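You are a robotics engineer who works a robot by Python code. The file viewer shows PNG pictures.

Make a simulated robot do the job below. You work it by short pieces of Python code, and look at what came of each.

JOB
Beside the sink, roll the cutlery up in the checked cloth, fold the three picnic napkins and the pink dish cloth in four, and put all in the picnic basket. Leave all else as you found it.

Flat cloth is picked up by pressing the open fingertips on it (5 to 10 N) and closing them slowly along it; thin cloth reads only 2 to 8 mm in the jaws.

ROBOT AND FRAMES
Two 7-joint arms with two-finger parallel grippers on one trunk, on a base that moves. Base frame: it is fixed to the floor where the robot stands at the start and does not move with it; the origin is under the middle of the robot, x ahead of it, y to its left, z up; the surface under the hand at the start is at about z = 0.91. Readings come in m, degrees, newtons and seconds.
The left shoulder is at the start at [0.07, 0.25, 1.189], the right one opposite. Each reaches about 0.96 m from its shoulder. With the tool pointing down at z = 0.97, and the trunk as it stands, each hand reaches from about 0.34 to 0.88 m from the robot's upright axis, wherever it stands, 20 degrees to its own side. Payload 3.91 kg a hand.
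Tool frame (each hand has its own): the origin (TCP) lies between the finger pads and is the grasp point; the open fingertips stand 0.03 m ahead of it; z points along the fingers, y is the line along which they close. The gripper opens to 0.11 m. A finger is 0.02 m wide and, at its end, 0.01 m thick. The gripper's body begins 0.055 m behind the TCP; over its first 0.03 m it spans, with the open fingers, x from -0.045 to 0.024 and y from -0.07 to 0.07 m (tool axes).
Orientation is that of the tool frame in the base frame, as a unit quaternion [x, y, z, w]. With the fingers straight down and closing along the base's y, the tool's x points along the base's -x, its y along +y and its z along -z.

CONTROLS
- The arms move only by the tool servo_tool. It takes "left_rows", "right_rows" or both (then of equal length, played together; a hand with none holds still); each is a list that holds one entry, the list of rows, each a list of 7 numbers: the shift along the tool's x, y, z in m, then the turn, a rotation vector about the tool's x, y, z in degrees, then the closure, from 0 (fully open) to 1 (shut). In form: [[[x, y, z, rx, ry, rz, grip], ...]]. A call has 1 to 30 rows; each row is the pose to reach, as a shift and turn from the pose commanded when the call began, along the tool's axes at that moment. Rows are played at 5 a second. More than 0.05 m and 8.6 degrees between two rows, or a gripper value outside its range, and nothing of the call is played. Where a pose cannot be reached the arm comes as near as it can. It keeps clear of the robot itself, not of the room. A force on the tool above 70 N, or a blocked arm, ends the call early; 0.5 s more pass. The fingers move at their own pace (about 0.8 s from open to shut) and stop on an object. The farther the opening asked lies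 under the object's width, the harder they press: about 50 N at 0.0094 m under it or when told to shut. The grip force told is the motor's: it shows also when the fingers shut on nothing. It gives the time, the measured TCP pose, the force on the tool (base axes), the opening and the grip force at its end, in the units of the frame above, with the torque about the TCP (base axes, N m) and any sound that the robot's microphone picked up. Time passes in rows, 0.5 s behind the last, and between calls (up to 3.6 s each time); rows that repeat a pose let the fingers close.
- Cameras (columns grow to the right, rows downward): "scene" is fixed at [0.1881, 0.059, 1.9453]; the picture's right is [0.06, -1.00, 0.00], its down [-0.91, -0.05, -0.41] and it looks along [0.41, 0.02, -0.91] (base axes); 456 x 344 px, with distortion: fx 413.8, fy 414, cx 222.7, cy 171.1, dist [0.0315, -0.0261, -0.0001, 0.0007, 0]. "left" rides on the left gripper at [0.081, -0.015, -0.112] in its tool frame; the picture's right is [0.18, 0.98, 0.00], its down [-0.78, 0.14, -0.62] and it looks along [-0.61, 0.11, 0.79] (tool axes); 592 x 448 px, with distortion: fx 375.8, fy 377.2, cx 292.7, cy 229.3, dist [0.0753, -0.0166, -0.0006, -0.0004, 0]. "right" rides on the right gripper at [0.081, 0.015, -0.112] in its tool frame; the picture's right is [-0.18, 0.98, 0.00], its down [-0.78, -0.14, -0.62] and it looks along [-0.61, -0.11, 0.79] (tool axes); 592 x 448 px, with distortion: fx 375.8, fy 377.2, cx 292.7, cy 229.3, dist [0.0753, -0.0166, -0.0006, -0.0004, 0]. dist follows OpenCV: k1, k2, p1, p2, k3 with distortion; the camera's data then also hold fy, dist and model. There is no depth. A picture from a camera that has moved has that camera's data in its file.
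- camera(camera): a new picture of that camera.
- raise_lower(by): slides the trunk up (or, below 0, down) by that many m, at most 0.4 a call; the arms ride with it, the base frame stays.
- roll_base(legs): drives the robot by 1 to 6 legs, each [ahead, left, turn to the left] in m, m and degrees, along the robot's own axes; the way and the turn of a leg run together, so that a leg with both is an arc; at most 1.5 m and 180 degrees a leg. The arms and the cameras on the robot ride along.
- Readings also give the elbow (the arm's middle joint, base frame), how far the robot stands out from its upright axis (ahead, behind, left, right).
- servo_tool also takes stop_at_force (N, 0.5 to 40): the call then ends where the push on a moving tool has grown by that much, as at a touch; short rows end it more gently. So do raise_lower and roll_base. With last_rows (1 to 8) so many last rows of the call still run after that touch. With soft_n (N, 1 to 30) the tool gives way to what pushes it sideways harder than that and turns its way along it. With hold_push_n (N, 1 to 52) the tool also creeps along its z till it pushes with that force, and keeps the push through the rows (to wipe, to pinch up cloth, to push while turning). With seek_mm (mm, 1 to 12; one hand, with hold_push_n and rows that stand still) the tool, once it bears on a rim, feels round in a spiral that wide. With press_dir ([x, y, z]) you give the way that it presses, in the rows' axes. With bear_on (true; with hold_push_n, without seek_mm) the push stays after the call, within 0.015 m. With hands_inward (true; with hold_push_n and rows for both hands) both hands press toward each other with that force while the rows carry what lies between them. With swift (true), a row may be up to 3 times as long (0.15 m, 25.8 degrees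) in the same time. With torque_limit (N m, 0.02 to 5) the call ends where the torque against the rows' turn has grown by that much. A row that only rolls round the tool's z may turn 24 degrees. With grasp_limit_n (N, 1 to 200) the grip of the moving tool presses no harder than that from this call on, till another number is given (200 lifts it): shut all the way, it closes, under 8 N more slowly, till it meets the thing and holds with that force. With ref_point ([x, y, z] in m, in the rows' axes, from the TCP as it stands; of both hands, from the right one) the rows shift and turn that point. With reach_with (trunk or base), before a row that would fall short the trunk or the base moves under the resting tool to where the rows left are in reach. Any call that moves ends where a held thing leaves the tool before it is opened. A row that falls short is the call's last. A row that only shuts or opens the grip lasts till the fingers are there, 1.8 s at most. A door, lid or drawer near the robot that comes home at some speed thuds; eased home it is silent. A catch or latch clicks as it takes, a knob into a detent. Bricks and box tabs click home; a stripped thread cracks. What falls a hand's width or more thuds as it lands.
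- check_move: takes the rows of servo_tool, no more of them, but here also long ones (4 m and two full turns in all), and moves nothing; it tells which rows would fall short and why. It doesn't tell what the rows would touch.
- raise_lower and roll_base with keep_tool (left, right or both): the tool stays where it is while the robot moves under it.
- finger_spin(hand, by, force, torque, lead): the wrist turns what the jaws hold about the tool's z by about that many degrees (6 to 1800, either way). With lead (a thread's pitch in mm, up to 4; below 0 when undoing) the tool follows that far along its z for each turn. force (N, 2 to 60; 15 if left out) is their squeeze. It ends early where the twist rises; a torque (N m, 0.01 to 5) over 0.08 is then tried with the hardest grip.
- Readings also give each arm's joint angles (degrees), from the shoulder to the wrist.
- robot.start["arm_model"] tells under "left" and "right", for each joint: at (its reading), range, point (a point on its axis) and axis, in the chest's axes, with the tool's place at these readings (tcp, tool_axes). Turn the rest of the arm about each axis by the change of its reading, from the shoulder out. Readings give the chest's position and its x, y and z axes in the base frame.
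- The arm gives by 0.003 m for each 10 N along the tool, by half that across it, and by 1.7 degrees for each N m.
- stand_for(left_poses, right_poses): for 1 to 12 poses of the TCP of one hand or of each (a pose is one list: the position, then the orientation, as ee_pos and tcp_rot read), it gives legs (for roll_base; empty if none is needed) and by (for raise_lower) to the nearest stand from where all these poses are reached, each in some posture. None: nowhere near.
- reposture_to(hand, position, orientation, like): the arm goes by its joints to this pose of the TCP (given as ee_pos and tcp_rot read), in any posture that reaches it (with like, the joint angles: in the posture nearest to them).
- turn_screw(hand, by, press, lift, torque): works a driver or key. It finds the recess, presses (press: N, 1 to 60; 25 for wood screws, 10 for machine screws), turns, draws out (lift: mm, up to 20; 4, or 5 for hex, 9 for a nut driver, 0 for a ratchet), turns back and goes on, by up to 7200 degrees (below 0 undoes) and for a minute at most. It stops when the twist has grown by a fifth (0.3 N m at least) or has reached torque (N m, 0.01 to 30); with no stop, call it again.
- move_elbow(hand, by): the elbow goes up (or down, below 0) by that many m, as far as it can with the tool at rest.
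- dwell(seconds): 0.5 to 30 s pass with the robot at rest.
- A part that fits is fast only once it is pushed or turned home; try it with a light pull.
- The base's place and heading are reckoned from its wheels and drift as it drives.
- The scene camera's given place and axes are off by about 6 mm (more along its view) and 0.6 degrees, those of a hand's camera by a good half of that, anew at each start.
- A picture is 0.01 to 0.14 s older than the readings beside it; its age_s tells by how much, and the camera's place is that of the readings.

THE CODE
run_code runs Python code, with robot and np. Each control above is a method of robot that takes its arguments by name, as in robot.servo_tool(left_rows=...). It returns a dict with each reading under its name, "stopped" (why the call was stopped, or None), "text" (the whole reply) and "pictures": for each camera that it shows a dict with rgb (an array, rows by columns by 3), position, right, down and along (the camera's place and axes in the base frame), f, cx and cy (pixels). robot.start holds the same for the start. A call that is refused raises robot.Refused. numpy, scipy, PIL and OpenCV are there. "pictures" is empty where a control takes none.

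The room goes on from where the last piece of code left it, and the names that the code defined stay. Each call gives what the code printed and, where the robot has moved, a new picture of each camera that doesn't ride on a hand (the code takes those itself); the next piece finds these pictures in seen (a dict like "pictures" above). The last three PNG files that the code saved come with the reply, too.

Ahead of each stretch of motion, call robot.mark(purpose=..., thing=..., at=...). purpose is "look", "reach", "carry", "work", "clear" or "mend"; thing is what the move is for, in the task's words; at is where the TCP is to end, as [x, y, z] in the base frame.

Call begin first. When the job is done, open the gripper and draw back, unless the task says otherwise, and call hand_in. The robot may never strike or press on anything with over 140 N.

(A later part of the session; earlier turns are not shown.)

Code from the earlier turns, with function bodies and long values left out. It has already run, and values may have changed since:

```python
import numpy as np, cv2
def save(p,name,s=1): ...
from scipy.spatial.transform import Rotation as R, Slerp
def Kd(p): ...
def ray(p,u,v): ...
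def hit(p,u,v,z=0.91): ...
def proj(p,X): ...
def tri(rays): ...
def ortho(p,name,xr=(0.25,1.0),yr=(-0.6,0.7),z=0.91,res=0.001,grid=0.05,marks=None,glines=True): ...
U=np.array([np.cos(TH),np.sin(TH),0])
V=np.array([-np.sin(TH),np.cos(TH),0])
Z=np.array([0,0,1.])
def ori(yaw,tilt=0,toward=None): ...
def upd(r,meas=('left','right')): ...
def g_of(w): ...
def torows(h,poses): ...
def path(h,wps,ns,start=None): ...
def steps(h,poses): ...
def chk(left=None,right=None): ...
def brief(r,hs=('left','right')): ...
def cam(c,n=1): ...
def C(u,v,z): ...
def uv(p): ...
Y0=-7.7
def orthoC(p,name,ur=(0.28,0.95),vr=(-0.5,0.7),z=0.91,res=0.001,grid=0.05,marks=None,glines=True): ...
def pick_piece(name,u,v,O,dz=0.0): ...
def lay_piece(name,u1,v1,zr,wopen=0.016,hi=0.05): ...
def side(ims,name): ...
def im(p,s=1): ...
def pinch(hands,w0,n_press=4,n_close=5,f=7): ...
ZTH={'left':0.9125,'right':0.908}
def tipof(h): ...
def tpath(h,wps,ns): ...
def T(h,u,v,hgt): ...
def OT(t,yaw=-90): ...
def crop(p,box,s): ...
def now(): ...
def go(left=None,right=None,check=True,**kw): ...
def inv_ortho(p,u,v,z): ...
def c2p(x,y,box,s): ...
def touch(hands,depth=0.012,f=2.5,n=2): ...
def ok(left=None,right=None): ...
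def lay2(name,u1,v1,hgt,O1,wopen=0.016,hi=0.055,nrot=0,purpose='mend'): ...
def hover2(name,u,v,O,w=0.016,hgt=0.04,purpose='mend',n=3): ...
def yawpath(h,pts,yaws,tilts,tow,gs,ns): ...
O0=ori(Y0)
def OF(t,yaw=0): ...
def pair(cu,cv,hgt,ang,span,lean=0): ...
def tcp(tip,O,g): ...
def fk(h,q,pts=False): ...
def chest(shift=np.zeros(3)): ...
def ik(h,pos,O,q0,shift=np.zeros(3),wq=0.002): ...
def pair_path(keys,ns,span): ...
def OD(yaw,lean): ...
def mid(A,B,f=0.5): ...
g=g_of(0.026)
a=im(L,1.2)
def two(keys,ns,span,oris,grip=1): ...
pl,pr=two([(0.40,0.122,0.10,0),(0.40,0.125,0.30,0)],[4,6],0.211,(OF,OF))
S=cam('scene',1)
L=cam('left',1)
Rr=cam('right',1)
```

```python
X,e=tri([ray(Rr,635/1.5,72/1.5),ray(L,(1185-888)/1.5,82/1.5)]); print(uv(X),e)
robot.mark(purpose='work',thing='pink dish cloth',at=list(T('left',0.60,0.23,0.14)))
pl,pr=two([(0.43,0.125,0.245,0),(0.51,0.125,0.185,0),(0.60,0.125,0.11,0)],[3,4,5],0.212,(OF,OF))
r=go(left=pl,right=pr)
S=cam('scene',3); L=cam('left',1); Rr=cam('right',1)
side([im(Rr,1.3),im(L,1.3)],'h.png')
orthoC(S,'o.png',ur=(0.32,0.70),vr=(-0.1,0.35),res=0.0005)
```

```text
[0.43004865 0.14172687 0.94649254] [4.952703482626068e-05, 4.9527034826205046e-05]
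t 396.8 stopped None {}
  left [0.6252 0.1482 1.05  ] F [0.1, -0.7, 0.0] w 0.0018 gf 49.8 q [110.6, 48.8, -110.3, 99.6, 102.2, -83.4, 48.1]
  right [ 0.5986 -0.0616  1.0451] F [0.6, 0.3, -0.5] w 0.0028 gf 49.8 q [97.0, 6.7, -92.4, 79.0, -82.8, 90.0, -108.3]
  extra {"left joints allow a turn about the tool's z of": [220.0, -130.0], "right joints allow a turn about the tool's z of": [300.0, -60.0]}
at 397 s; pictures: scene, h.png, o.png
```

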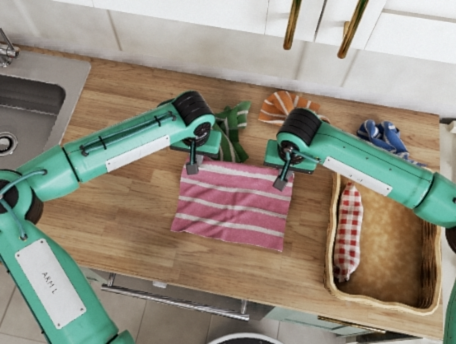

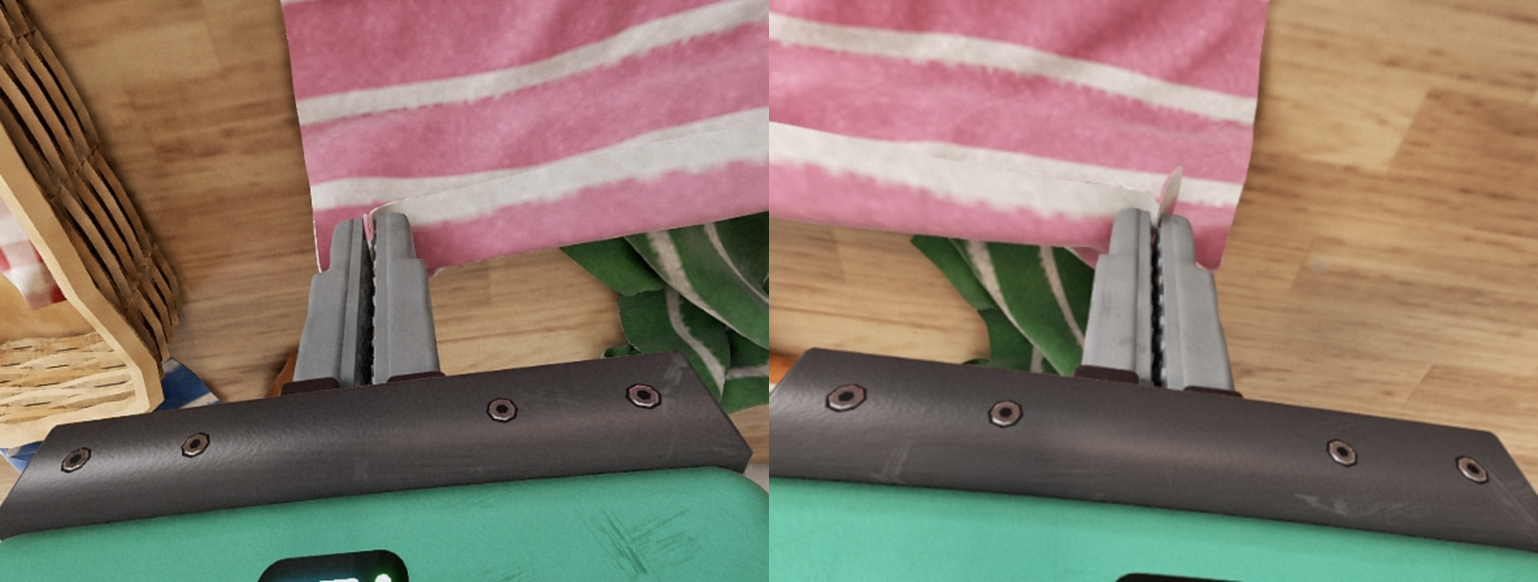

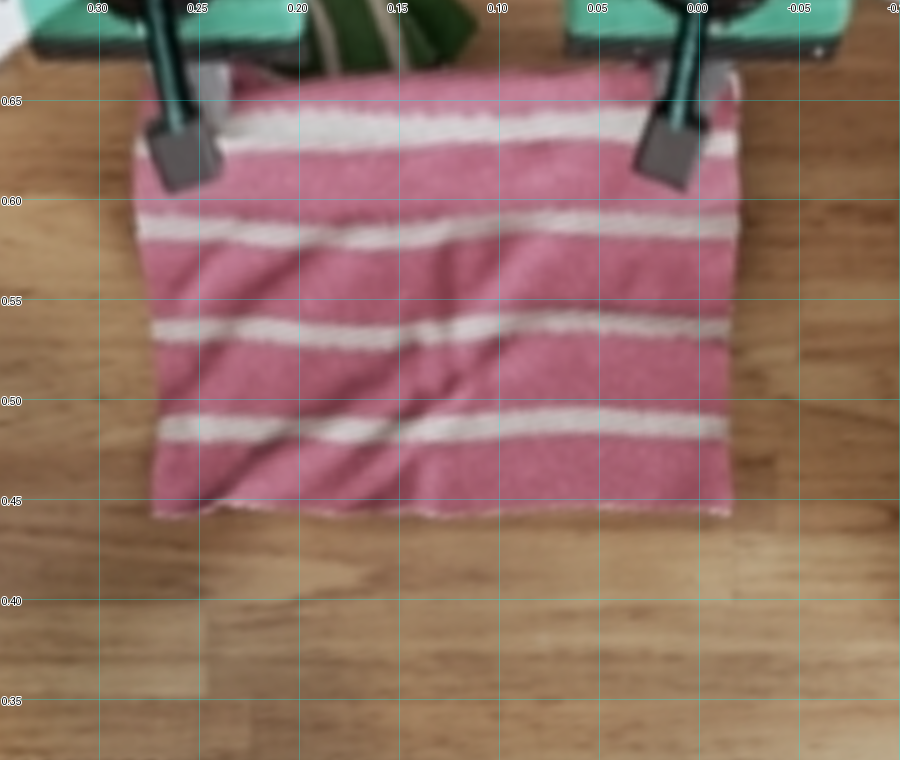

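```python
robot.mark(purpose='work',thing='pink dish cloth',at=list(T('left',0.457,0.233,0.04)))
pl,pr=two([(0.55,0.127,0.10,0),(0.50,0.127,0.065,0),(0.468,0.127,0.028,0)],[3,3,3],0.213,(OF,OF))
r=go(left=pl,right=pr)
S=cam('scene',3); L=cam('left',1); Rr=cam('right',1)
orthoC(L,'o1.png',ur=(0.40,0.58),vr=(0.1,0.32),res=0.0003,z=0.9135)
orthoC(Rr,'o2.png',ur=(0.40,0.58),vr=(-0.07,0.15),res=0.0003,z=0.910)
orthoC(S,'o.png',ur=(0.32,0.70),vr=(-0.1,0.35),res=0.0005)
```

```text
t 399.8 stopped None {}
  left [0.4942 0.1692 0.9683] F [0.0, -1.2, -0.3] w 0.0018 gf 49.9 q [107.9, 60.5, -116.1, 124.4, 91.1, -76.6, 62.2]
  right [ 0.467  -0.043   0.9637] F [0.9, 0.1, -0.7] w 0.0028 gf 49.5 q [91.8, 9.8, -96.8, 103.0, -89.5, 83.5, -87.3]
  extra {"left joints allow a turn about the tool's z of": [230.0, -110.0], "right joints allow a turn about the tool's z of": [260.0, -80.0]}
at 400 s; pictures: scene, o1.png, o2.png, o.png
```

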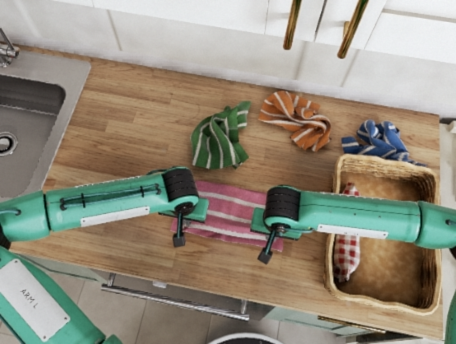

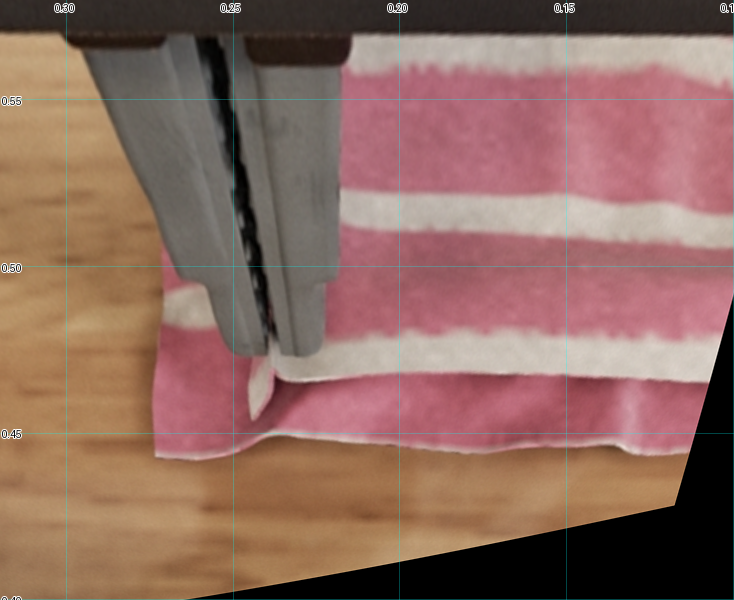

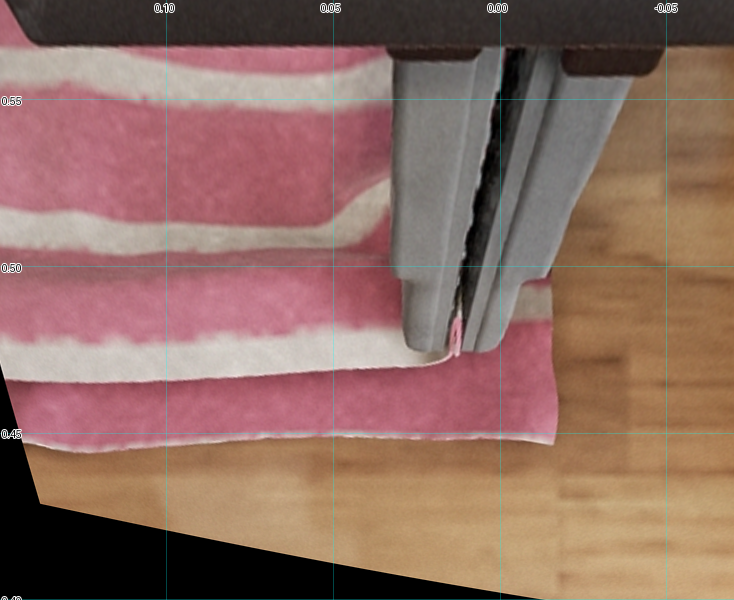

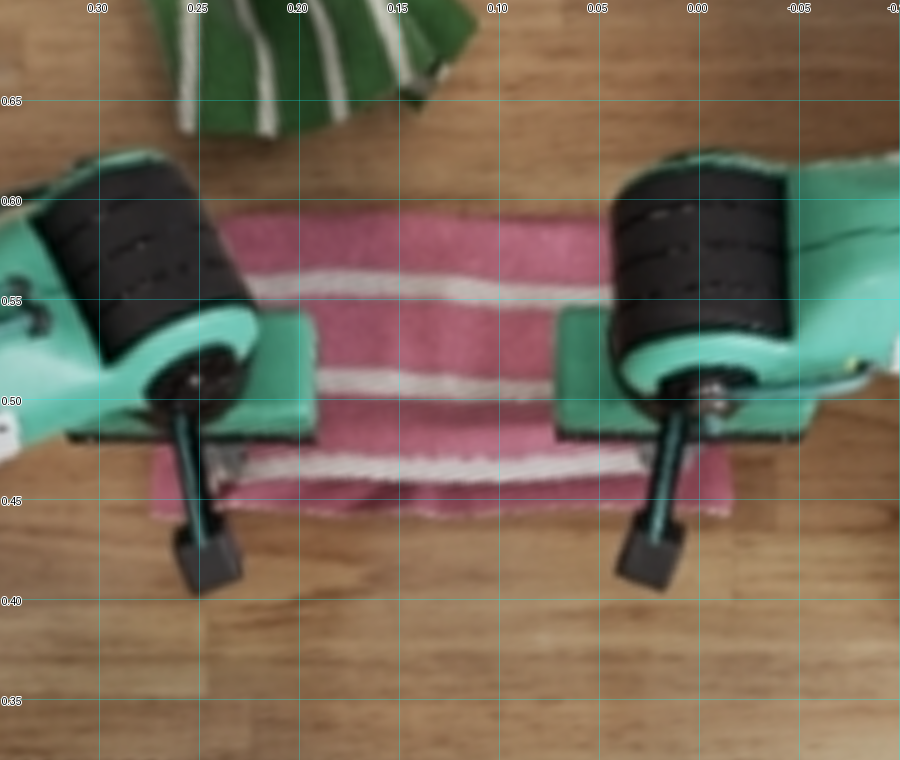

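```python
robot.mark(purpose='work',thing='pink dish cloth',at=list(T('left',0.457,0.234,0.04)))
g=g_of(0.026)
OLs=ori(Y0,8,V); ORs=ori(Y0,10,-V)
pl=tpath('left',[(T('left',0.457,0.234,0.008),O0,1),(T('left',0.457,0.247,0.0075),OLs,g),(T('left',0.457,0.288,0.0075),OLs,g),(T('left',0.457,0.295,0.05),OLs,g)],[2,3,3,2])
pr=tpath('right',[(T('right',0.459,0.021,0.010),ori(Y0,3,-V),1),(T('right',0.459,0.008,0.010),ORs,g),(T('right',0.459,-0.030,0.010),ORs,g),(T('right',0.459,-0.030,0.055),ORs,g)],[2,3,3,2])
r=go(left=pl,right=pr,stop_at_force=None) if False else go(left=pl,right=pr)
S=cam('scene',3); L=cam('left',1); Rr=cam('right',1)
side([im(Rr,1.3),im(L,1.3)],'h.png')
orthoC(S,'o.png',ur=(0.32,0.70),vr=(-0.1,0.35),res=0.0005)
```

```text
t 402.3 stopped None {}
  left [0.4905 0.2272 0.9913] F [-0.1, -1.1, -0.5] w 0.0256 gf 0.1 q [112.1, 66.0, -117.4, 125.9, 88.4, -85.9, 58.4]
  right [ 0.4521 -0.087   0.989 ] F [0.7, 0.1, -0.6] w 0.0258 gf 0.0 q [96.3, 11.4, -98.6, 106.2, -85.3, 91.3, -86.5]
  extra {"left joints allow a turn about the tool's z of": [230.0, -110.0], "right joints allow a turn about the tool's z of": [260.0, -80.0]}
at 402 s; pictures: scene, h.png, o.png
```

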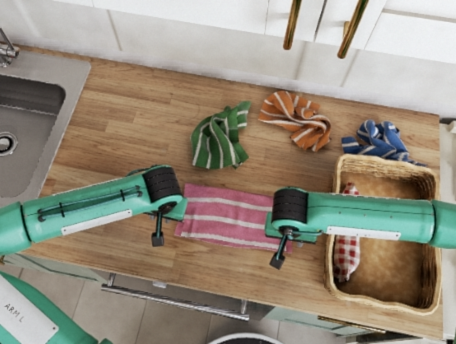

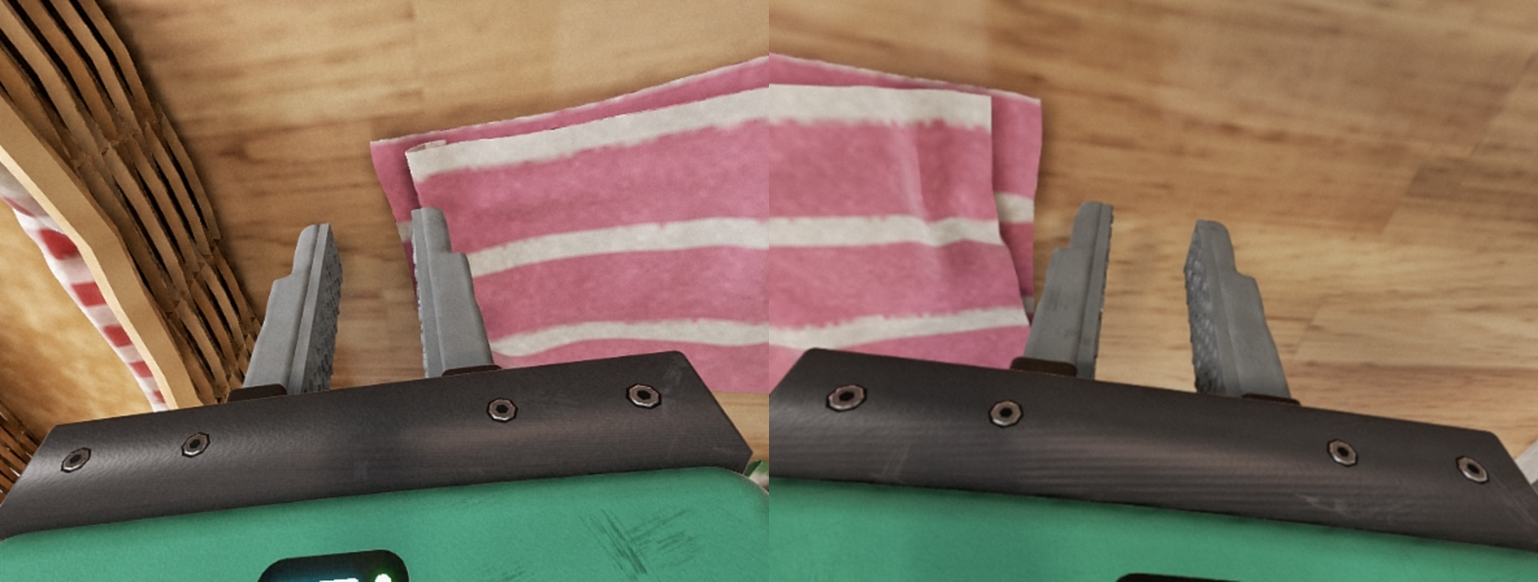

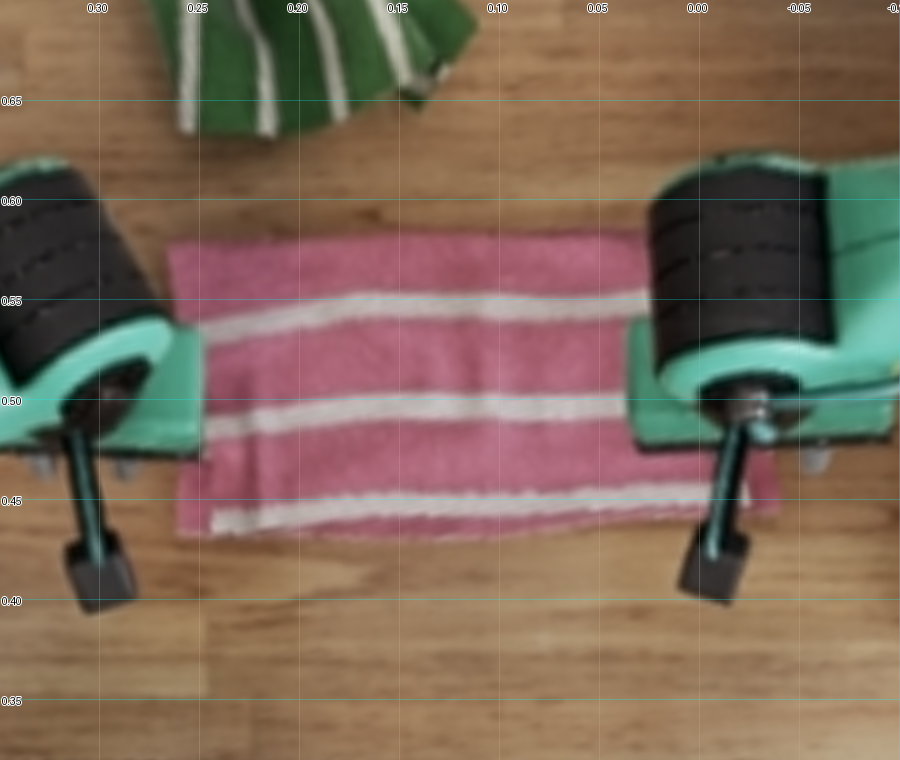

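```python
def hp(p,x,y,s,h,off=0,dz=0.002): return uv(hit(p,(x-off)/s,y/s,ZTH[h]+dz))[:2].round(4)
print('R low',hp(Rr,371,141,1.3,'right'),'R top',hp(Rr,406,152,1.3,'right'))
print('L low',hp(L,1041,99,1.3,'left',769),'L top',hp(L,991,96,1.3,'left',769))
def ON(t=0,lean=4): # near hand (left), camera toward robot, top leaning toward robot; t: fingers point toward +V
    return R.from_rotvec(np.cross(-Z,V)*np.radians(t))*ori(Y0,lean,U)
def OFar(t=0,lean=4):
    return R.from_rotvec(np.cross(-Z,V)*np.radians(t))*ori(Y0-180,lean,-U)
g=g_of(0.03)
vc=0.111
pr=tpath('right',[(T('right',0.50,0.02,0.08),ori(Y0-45),g),(T('right',0.54,0.06,0.08),ori(Y0-110),g),(T('right',0.569,vc,0.035),OFar(),g),(T('right',0.569,vc,0.004),OFar(),g)],[6,8,9,3])
pl=tpath('left',[(T('left',0.45,0.29,0.05),ON(),g),(T('left',0.45,vc+0.01,0.035),ON(),g),(T('left',0.455,vc,0.002),ON(),g)],[16,7,3])
chk(pl,pr)
# whole way to the basket as a test
pl2=pl[3::4]+[tcp(T('left',0.455,vc,0.002),ON(),g),tcp(T('left',0.5,0.0,0.235),ON(),g),tcp(T('left',0.553,-0.16,0.235),ON(),g),tcp(T('left',0.553,-0.2,0.14),ON(),g),tcp(T('left',0.553,-0.322,0.02),ON(-10),g)]
pr2=pr[3::4]+[tcp(T('right',0.569,vc,0.004),OFar(),g),tcp(T('right',0.614,0.0,0.235),OFar(),g),tcp(T('right',0.667,-0.16,0.235),OFar(),g),tcp(T('right',0.667,-0.2,0.14),OFar(),g),tcp(T('right',0.667,-0.322,0.02),OFar(-10),g)]
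chk(pl2,pr2)
```

```text
R low [ 0.4477 -0.041 ] R top [ 0.4536 -0.0278]
L low [0.4346 0.2587] L top [0.4361 0.2417]
left 26 rows, max step 0.035 m 0.6 deg
right 26 rows, max step 0.013 m 8.1 deg
every row is in reach
left 11 rows, max step 0.262 m 10.0 deg
right 11 rows, max step 0.260 m 32.5 deg
every row is in reach
at 402 s; pictures: scene
```

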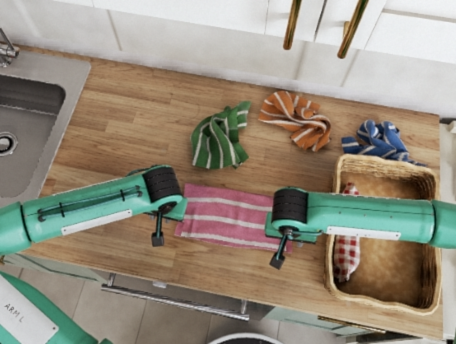

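```python
robot.mark(purpose='reach',thing='pink dish cloth',at=list(T('right',0.569,0.112,0.034)))
g=g_of(0.03)
pr=tpath('right',[(T('right',0.50,0.02,0.08),ori(Y0-45),g),(T('right',0.54,0.06,0.08),ori(Y0-110),g),(T('right',0.568,0.112,0.035),OFar(),g),(T('right',0.568,0.112,0.0045),OFar(),g)],[6,8,9,3])
pl=tpath('left',[(T('left',0.45,0.29,0.05),ON(),g),(T('left',0.45,0.118,0.035),ON(),g),(T('left',0.456,0.108,0.0025),ON(),g)],[16,7,3])
r=go(left=pl,right=pr)
L=cam('left',1); Rr=cam('right',1)
side([im(Rr,1.3),im(L,1.3)],'h.png')
```

```text
t 407.9 stopped None {}
  left [0.4629 0.046  0.9445] F [0.2, 0.1, 5.0] w 0.0286 gf 0.1 q [103.9, 41.4, -115.0, 126.8, 84.3, -71.1, 85.5]
  right [0.5804 0.0337 0.9401] F [1.5, -0.9, 6.2] w 0.0288 gf 0.0 q [93.4, -7.1, -104.1, 68.3, -77.5, 79.3, 72.9]
  extra {"left joints allow a turn about the tool's z of": [170.0, -90.0], "right joints allow a turn about the tool's z of": [100.0, -180.0]}
at 408 s; pictures: scene, h.png
```

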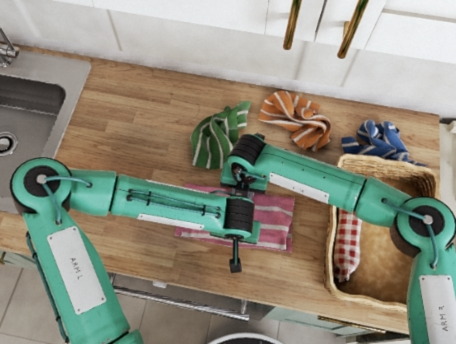

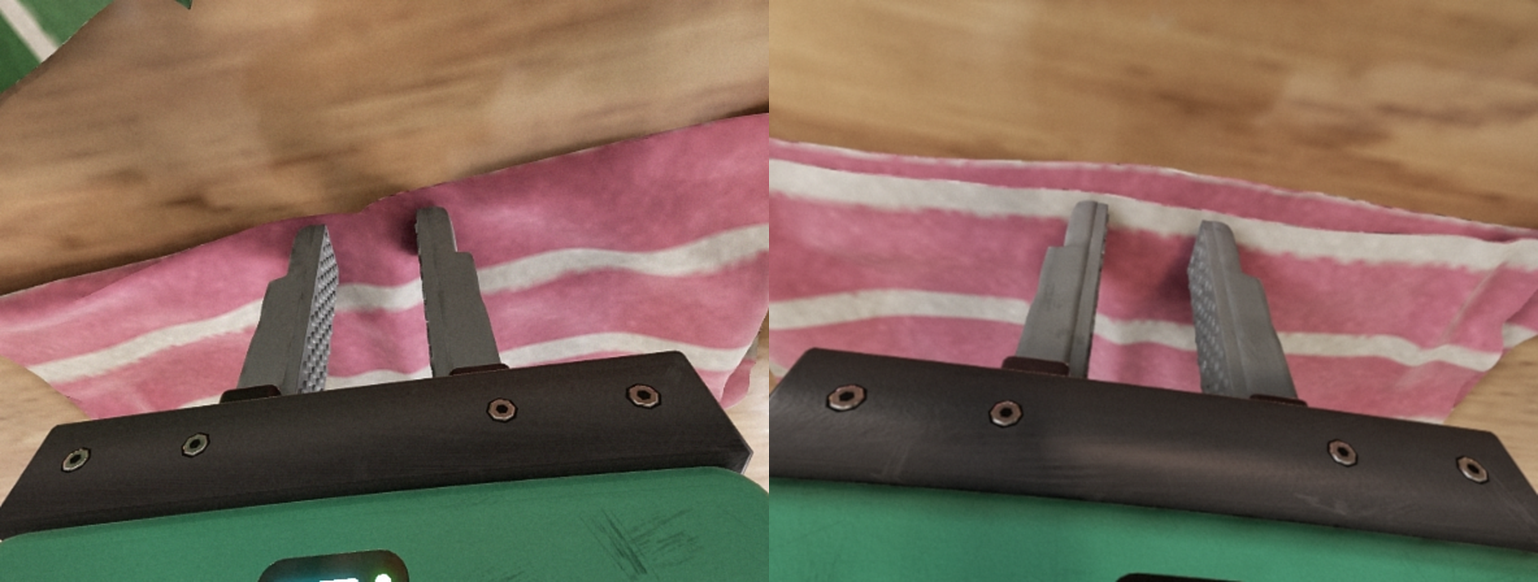

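```python
robot.mark(purpose='work',thing='pink dish cloth',at=list(T('right',0.60,0.06,0.22)))
r=pinch(['left','right'],0.03,n_press=1,n_close=2,f=7)
def b2b(keys,ns,du=0.112,dv=0.0,grip=1):
    """keys: (u centre, v, h, tilt); left near, right far"""
    pl=tpath('left',[(T('left',k[0]-du/2,k[1]-dv/2,k[2]),ON(k[3]),k[4] if len(k)>4 else grip) for k in keys],ns)
    pr=tpath('right',[(T('right',k[0]+du/2,k[1]+dv/2,k[2]+0.002),OFar(k[3]),k[4] if len(k)>4 else grip) for k in keys],ns)
    return pl,pr
if min(r['left_grip_width'],r['right_grip_width'])>0.002:
    pl,pr=b2b([(0.515,0.11,0.08,0),(0.54,0.08,0.19,0)],[4,4],dv=0.002)
    r=go(left=pl,right=pr)
S=cam('scene',1); L=cam('left',1); Rr=cam('right',1)
side([im(Rr,1.3),im(L,1.3)],'h.png')
```

```text
t 418.5 stopped None {}
  left [0.4642 0.0464 0.9447] F [0.0, -1.6, 7.2] w 0.0068 gf 7.2 q [103.8, 41.5, -114.8, 126.5, 84.6, -71.3, 84.6]
  right [0.5804 0.0339 0.9401] F [-0.2, 0.3, 6.9] w 0.0028 gf 49.9 q [93.4, -7.1, -104.1, 68.3, -77.5, 79.3, 73.1]
  extra {'left_mean force': [-0.16, -1.14, 7.11], 'right_mean force': [-0.22, -0.3, 6.96], "left joints allow a turn about the tool's z of": [170.0, -90.0], "right joints allow a turn about the tool's z of": [100.0, -240.0]}
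t 421.2 stopped None {}
  left [0.4882 0.0123 1.1293] F [-0.1, -0.8, -0.2] w 0.0032 gf 50.6 q [118.7, 37.9, -102.0, 117.5, 108.6, -84.6, 77.3]
  right [ 6.0270e-01 -8.0000e-04  1.1268e+00] F [0.8, 0.3, -0.7] w 0.0026 gf 49.7 q [106.6, -3.6, -94.9, 64.9, -68.9, 93.5, 68.0]
  extra {"left joints allow a turn about the tool's z of": [170.0, -120.0], "right joints allow a turn about the tool's z of": [110.0, -170.0]}
at 422 s; pictures: scene, h.png
```

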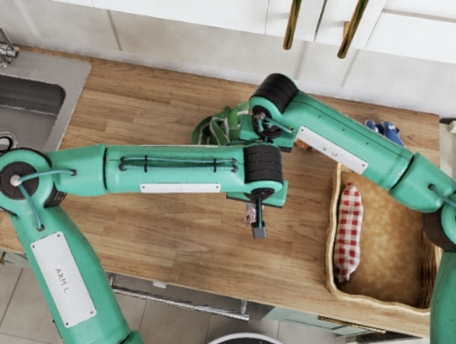

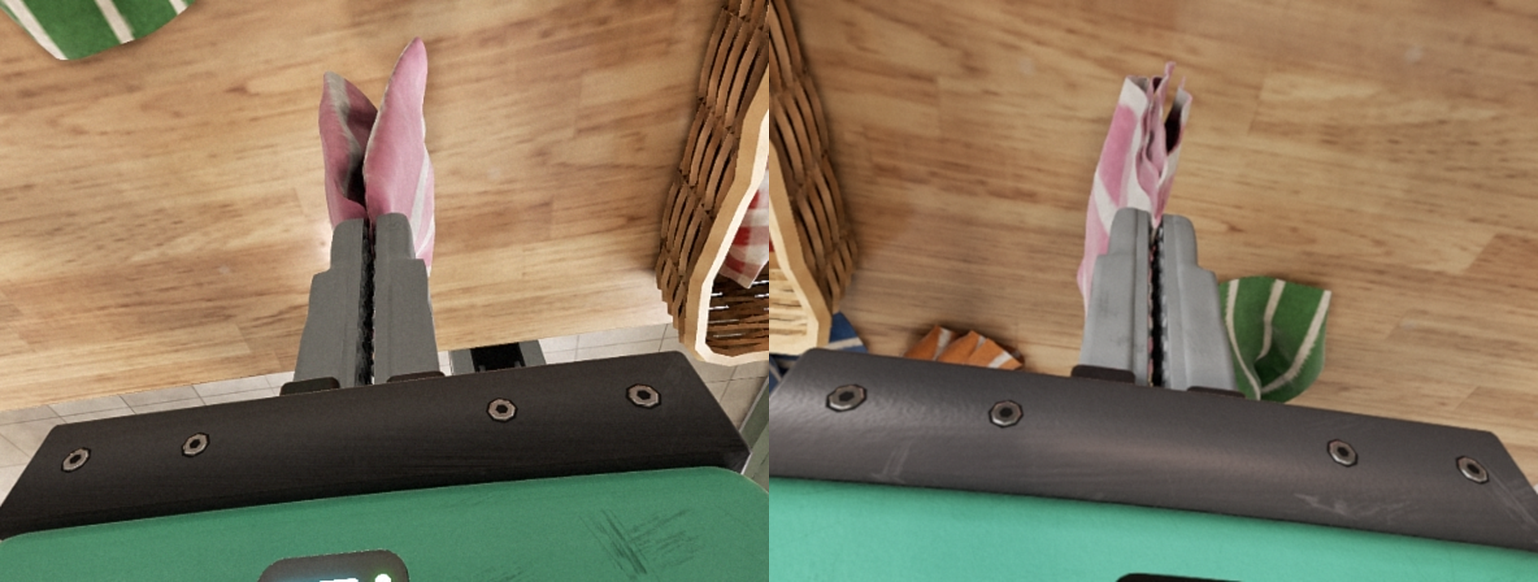

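```python
robot.mark(purpose='carry',thing='pink dish cloth',at=list(T('right',0.666,-0.326,0.05)))
pl,pr=b2b([(0.585,-0.03,0.242,0),(0.608,-0.15,0.242,0),(0.61,-0.20,0.16,0),(0.61,-0.26,0.095,0),(0.61,-0.305,0.045,-3),(0.61,-0.326,0.022,-5)],[4,4,4,3,3,2],dv=0.002)
chk(pl,pr)
r=go(left=pl,right=pr)
S=cam('scene',1); L=cam('left',1); Rr=cam('right',1)
side([im(Rr,1.3),im(L,1.3)],'h.png')
```

```text
left 20 rows, max step 0.035 m 1.0 deg
right 20 rows, max step 0.035 m 1.0 deg
every row is in reach
t 427.2 stopped None {}
  left [ 0.5047 -0.3952  0.9608] F [0.0, -1.0, 0.0] w 0.0032 gf 49.7 q [97.2, -20.6, -106.8, 58.7, 103.1, -71.7, 78.1]
  right [ 0.6199 -0.4083  0.9593] F [0.6, 0.3, -0.7] w 0.0026 gf 50.4 q [96.1, 37.9, -105.4, 80.9, -84.4, 85.4, 41.8]
  extra {"left joints allow a turn about the tool's z of": [170.0, -90.0], "right joints allow a turn about the tool's z of": [130.0, -170.0]}
at 427 s; pictures: scene, h.png
```

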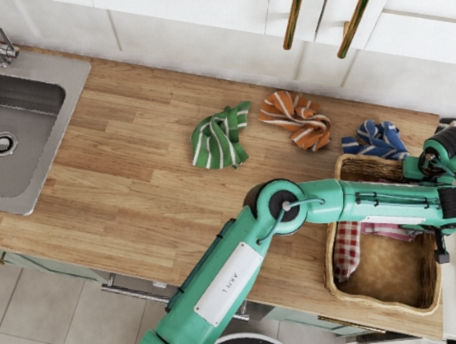

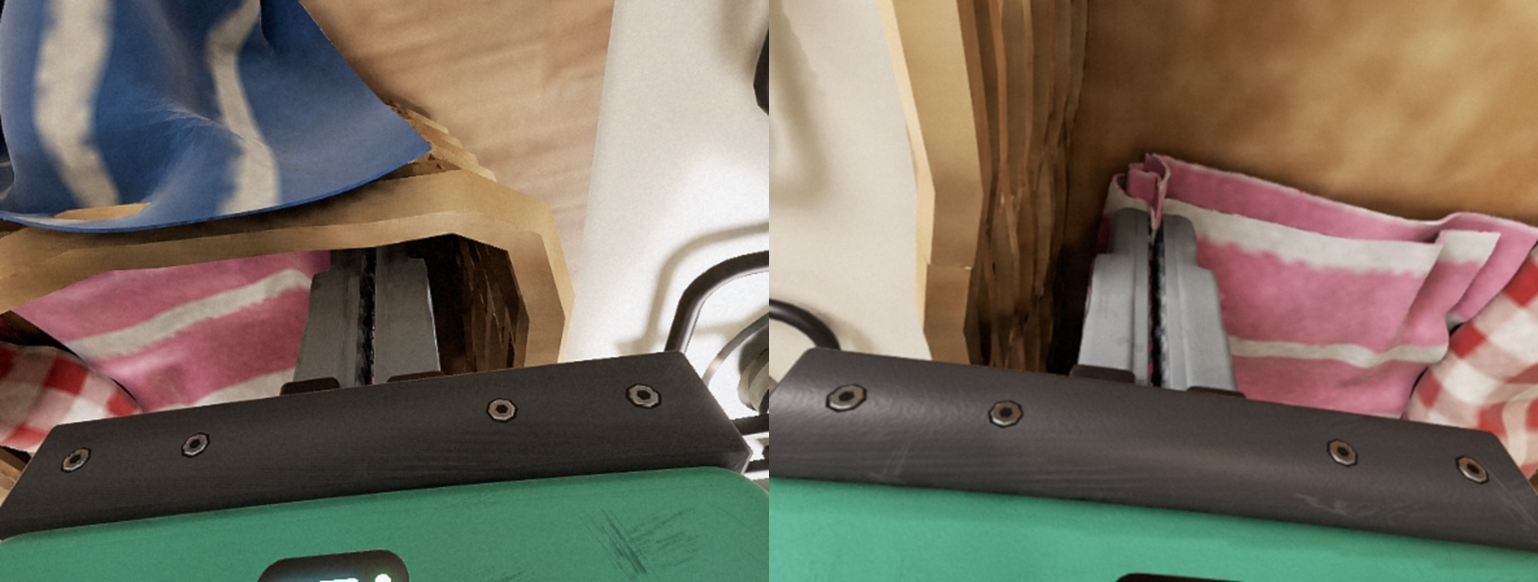

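```python
for x,y in [(1087,60),(1082,130),(1070,200),(1105,215),(1150,153),(1538,228),(1497,233)]:
    print((x,y),hp(L,x,y,1.3,'left',769,dz=0.008))
```

```text
(1087, 60) [ 0.5116 -0.3532]
(1082, 130) [ 0.5317 -0.3529]
(1070, 200) [ 0.5571 -0.3549]
(1105, 215) [ 0.5601 -0.3422]
(1150, 153) [ 0.5342 -0.3308]
(1538, 228) [ 0.5326 -0.2048]
(1497, 233) [ 0.5369 -0.215 ]
at 427 s; pictures: none, as the robot has not moved
```

```python
robot.mark(purpose='clear',thing='pink dish cloth',at=list(T('right',0.666,-0.32,0.17)))
g=g_of(0.016)
pl,pr=b2b([(0.61,-0.333,0.018,-5,1),(0.61,-0.329,0.018,-5,g),(0.61,-0.329,0.05,-5,g),(0.61,-0.30,0.14,0,g)],[1,2,2,3],dv=0.002)
r=go(left=pl,right=pr)
L=cam('left',1); Rr=cam('right',1)
side([im(Rr,1.3),im(L,1.3)],'h0.png'); Rblue=Rr
robot.mark(purpose='reach',thing='green napkin',at=list(T('left',0.64,0.28,0.15)))
g=g_of(0.026)
pl=tpath('left',[(T('left',0.55,-0.1,0.16),O0,g),(T('left',0.60,0.18,0.15),O0,g),(T('left',0.65,0.27,0.12),O0,g)],[6,8,8])
pr=tpath('right',[(T('right',0.666,-0.28,0.16),ori(Y0-150),g),(T('right',0.66,-0.1,0.16),ori(Y0-80),g),(T('right',0.67,0.06,0.12),O0,g)],[4,9,10])
chk(pl,pr)
r=go(left=pl,right=pr)
S=cam('scene',3); L=cam('left',2); Rr=cam('right',2)
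side([im(Rr,1.5),im(L,1.5)],'h.png')
side([crop(S,(310,130,456,330),5)],'s.png')
```

```text
t 430.0 stopped None {}
  left [ 0.5073 -0.3715  1.0794] F [0.1, -0.7, -0.1] w 0.0156 gf 0.1 q [108.2, -18.4, -101.6, 59.7, 109.9, -83.1, 76.1]
  right [ 0.6221 -0.3849  1.0768] F [0.7, 0.1, -0.6] w 0.016 gf 0.0 q [103.5, 37.3, -99.5, 80.2, -76.9, 93.7, 41.8]
  extra {"left joints allow a turn about the tool's z of": [170.0, -100.0], "right joints allow a turn about the tool's z of": [130.0, -170.0]}
left 22 rows, max step 0.041 m 0.7 deg
right 23 rows, max step 0.024 m 8.0 deg
Traceback (most recent call last):
  File "code115", line 12, in <module>
    chk(pl,pr)
    ~~~^^^^^^^
  File "code3", line 41, in chk
    r=robot.check_move(**kw); print(r['text']); return r
Refused: give rows for one hand, or as many for the one as for the other
at 430 s; pictures: scene, h0.png
```

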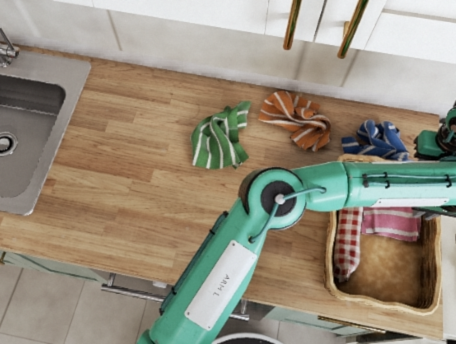

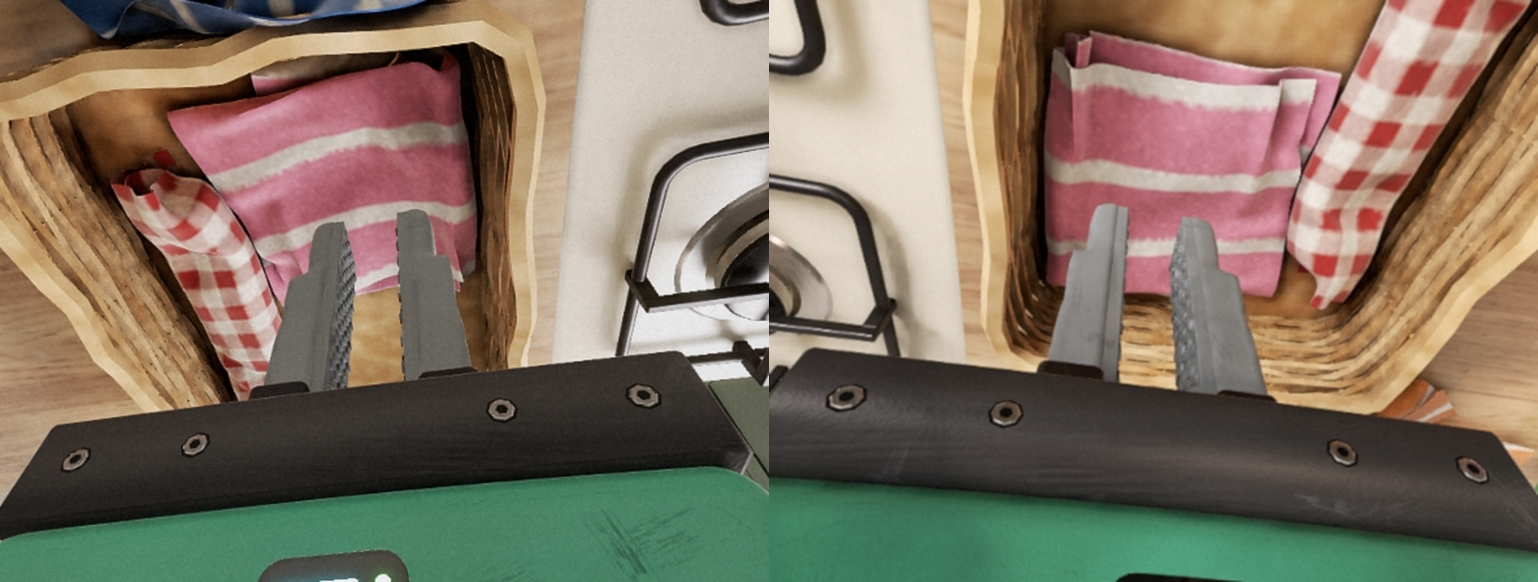

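```python
L=cam('left',3); Rr=cam('right',3)
side([crop(Rr,(100,10,400,240),3.5)],'h.png')
orthoC(Rr,'o1.png',ur=(0.50,0.74),vr=(-0.38,-0.14),res=0.0003,z=0.921)
orthoC(L,'o2.png',ur=(0.50,0.74),vr=(-0.38,-0.14),res=0.0003,z=0.9245)
```

```text
at 430 s; pictures: h.png, o1.png, o2.png
```

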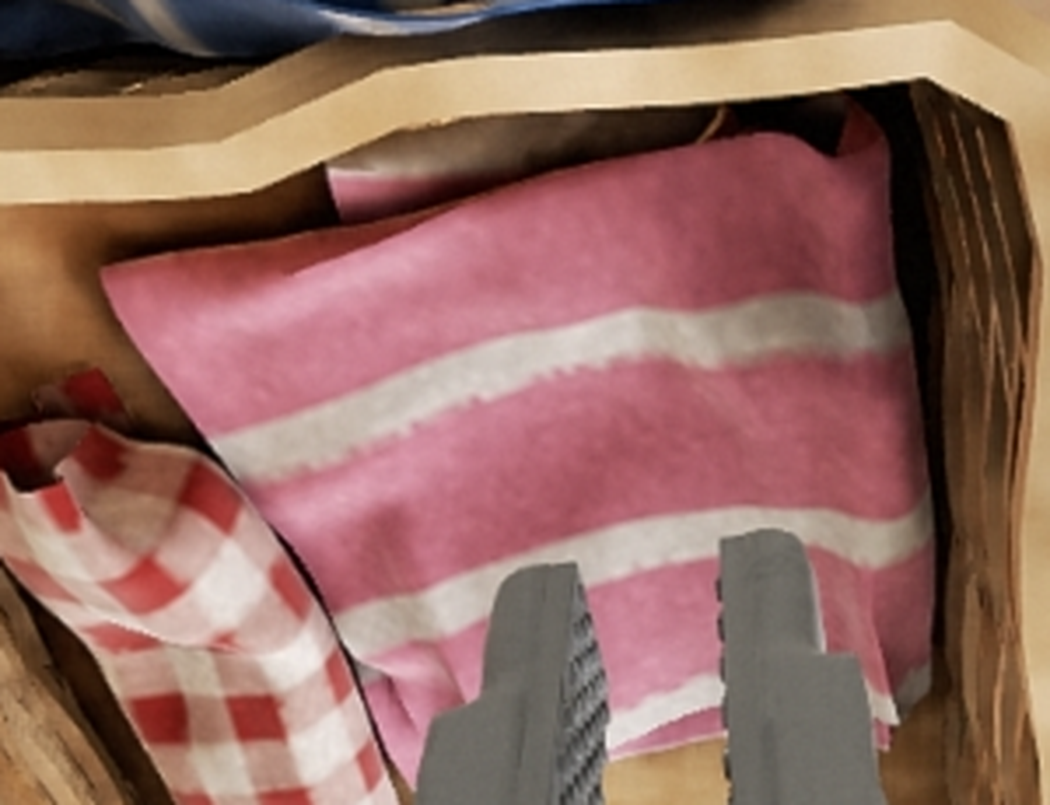

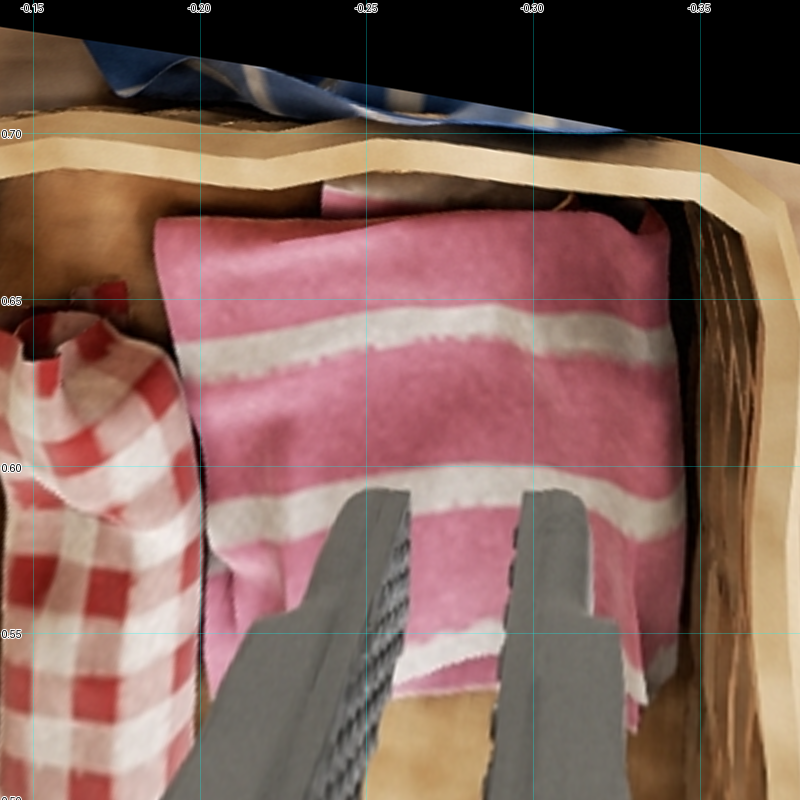

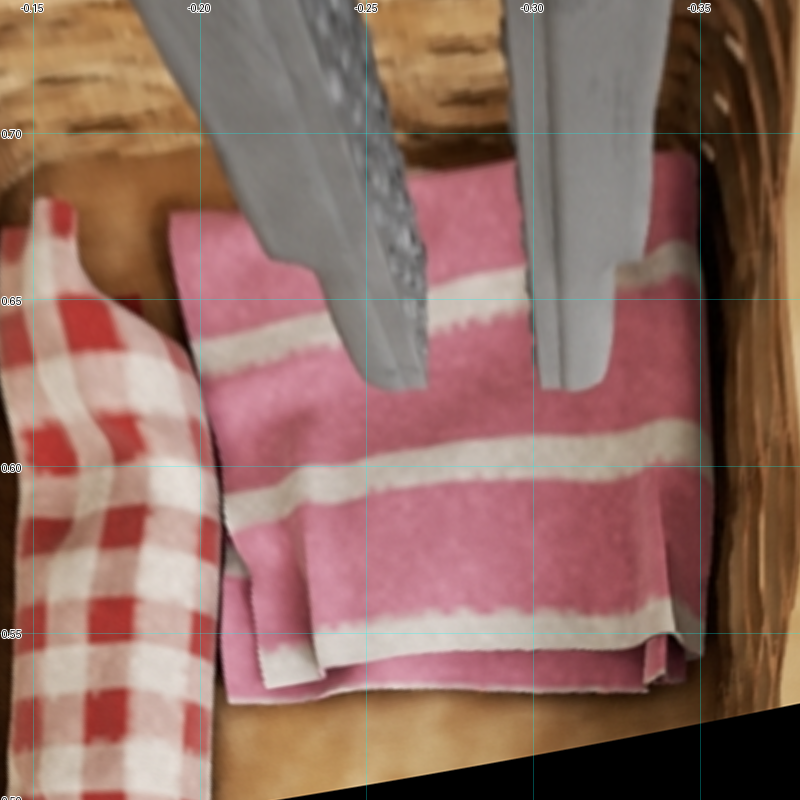

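```python
robot.mark(purpose='reach',thing='green napkin',at=list(T('left',0.65,0.27,0.15)))
g=g_of(0.026)
pl=tpath('left',[(T('left',0.55,-0.1,0.16),O0,g),(T('left',0.60,0.18,0.15),O0,g),(T('left',0.66,0.27,0.12),O0,g)],[6,8,9])
pr=tpath('right',[(T('right',0.666,-0.28,0.16),ori(Y0-150),g),(T('right',0.66,-0.1,0.16),ori(Y0-80),g),(T('right',0.69,0.07,0.11),O0,g)],[4,9,10])
chk(pl,pr)
r=go(left=pl,right=pr)
S=cam('scene',3); L=cam('left',2); Rr=cam('right',2)
side([im(Rr,1.5),im(L,1.5)],'h.png')
side([crop(S,(310,130,456,330),5)],'s.png')
```

```text
left 23 rows, max step 0.042 m 0.7 deg
right 23 rows, max step 0.024 m 8.0 deg
right hand would fall short: row 23 (row 23: joint 3, 7 at its end (1 is at the shoulder); short by 0.003 m and 46.0 degrees; another posture of the arm reaches the last pose; with reach_with the robot looks for a place from which the rows are in reach)
Traceback (most recent call last):
  File "code117", line 7, in <module>
    r=go(left=pl,right=pr)
  File "code26", line 10, in go
    if 'every row is in reach' not in c['text']: raise RuntimeError('NOT MOVED: '+c['text'])
                                                 ^^^^^^^^^^^^^^^^^^^^^^^^^^^^^^^^^^^^^^^^^^^
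RuntimeError: NOT MOVED: right hand would fall short: row 23 (row 23: joint 3, 7 at its end (1 is at the shoulder); short by 0.003 m and 46.0 degrees; another posture of the arm reaches the last pose; with reach_with the robot looks for a place from which the rows are in reach)
at 430 s; pictures: scene
```

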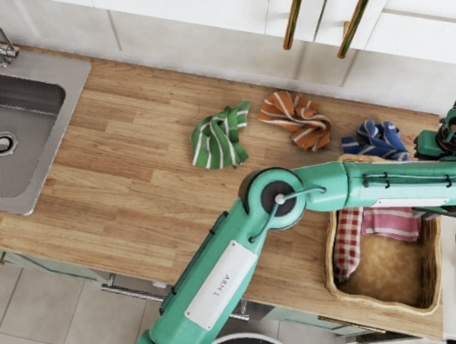

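```python
for cand in [((0.67,0.07,0.10),OF(15)),((0.66,0.06,0.10),OF(20,-10)),((0.66,0.06,0.10),OF(15,-30))]:
    pr=tpath('right',[(T('right',0.666,-0.28,0.16),ori(Y0-150),g),(T('right',0.65,-0.1,0.16),ori(Y0-80),g),(T('right',*cand[0]),cand[1],g)],[4,9,10])
    o,t=ok(pl,pr); print(o,t,steps('right',pr))
    if o: break
r=go(left=pl,right=pr)
S=cam('scene',3); L=cam('left',2); Rr=cam('right',2)
side([im(Rr,1.5),im(L,1.5)],'h.png')
side([crop(S,(310,130,456,330),5)],'s.png')
```

```text
False right hand would fall short: row 23 (row 23: joint 3, 7 at its end (1 is at the shoulder); short by 0.004 m and 52.0 degrees; another posture of the arm reaches the last pose; with reach_with the robot looks for a place from which the rows are in reach) (np.float64(0.024431320359432414), np.float64(8.116133832645184))
True every row is in reach (np.float64(0.024482846529136414), np.float64(7.777777777777785))
t 435.8 stopped None {}
  left [0.6898 0.1801 1.06  ] F [-0.1, -0.9, 0.0] w 0.027 gf 0.1 q [108.6, 46.4, -108.7, 85.8, 102.9, -85.9, 37.3]
  right [ 0.6516 -0.024   1.0335] F [0.8, -0.1, -0.4] w 0.026 gf 0.1 q [99.2, 1.1, -98.3, 77.3, -98.9, 79.2, -92.7]
  extra {"left joints allow a turn about the tool's z of": [210.0, -140.0], "right joints allow a turn about the tool's z of": [270.0, -80.0]}
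at 436 s; pictures: scene, h.png, s.png
```

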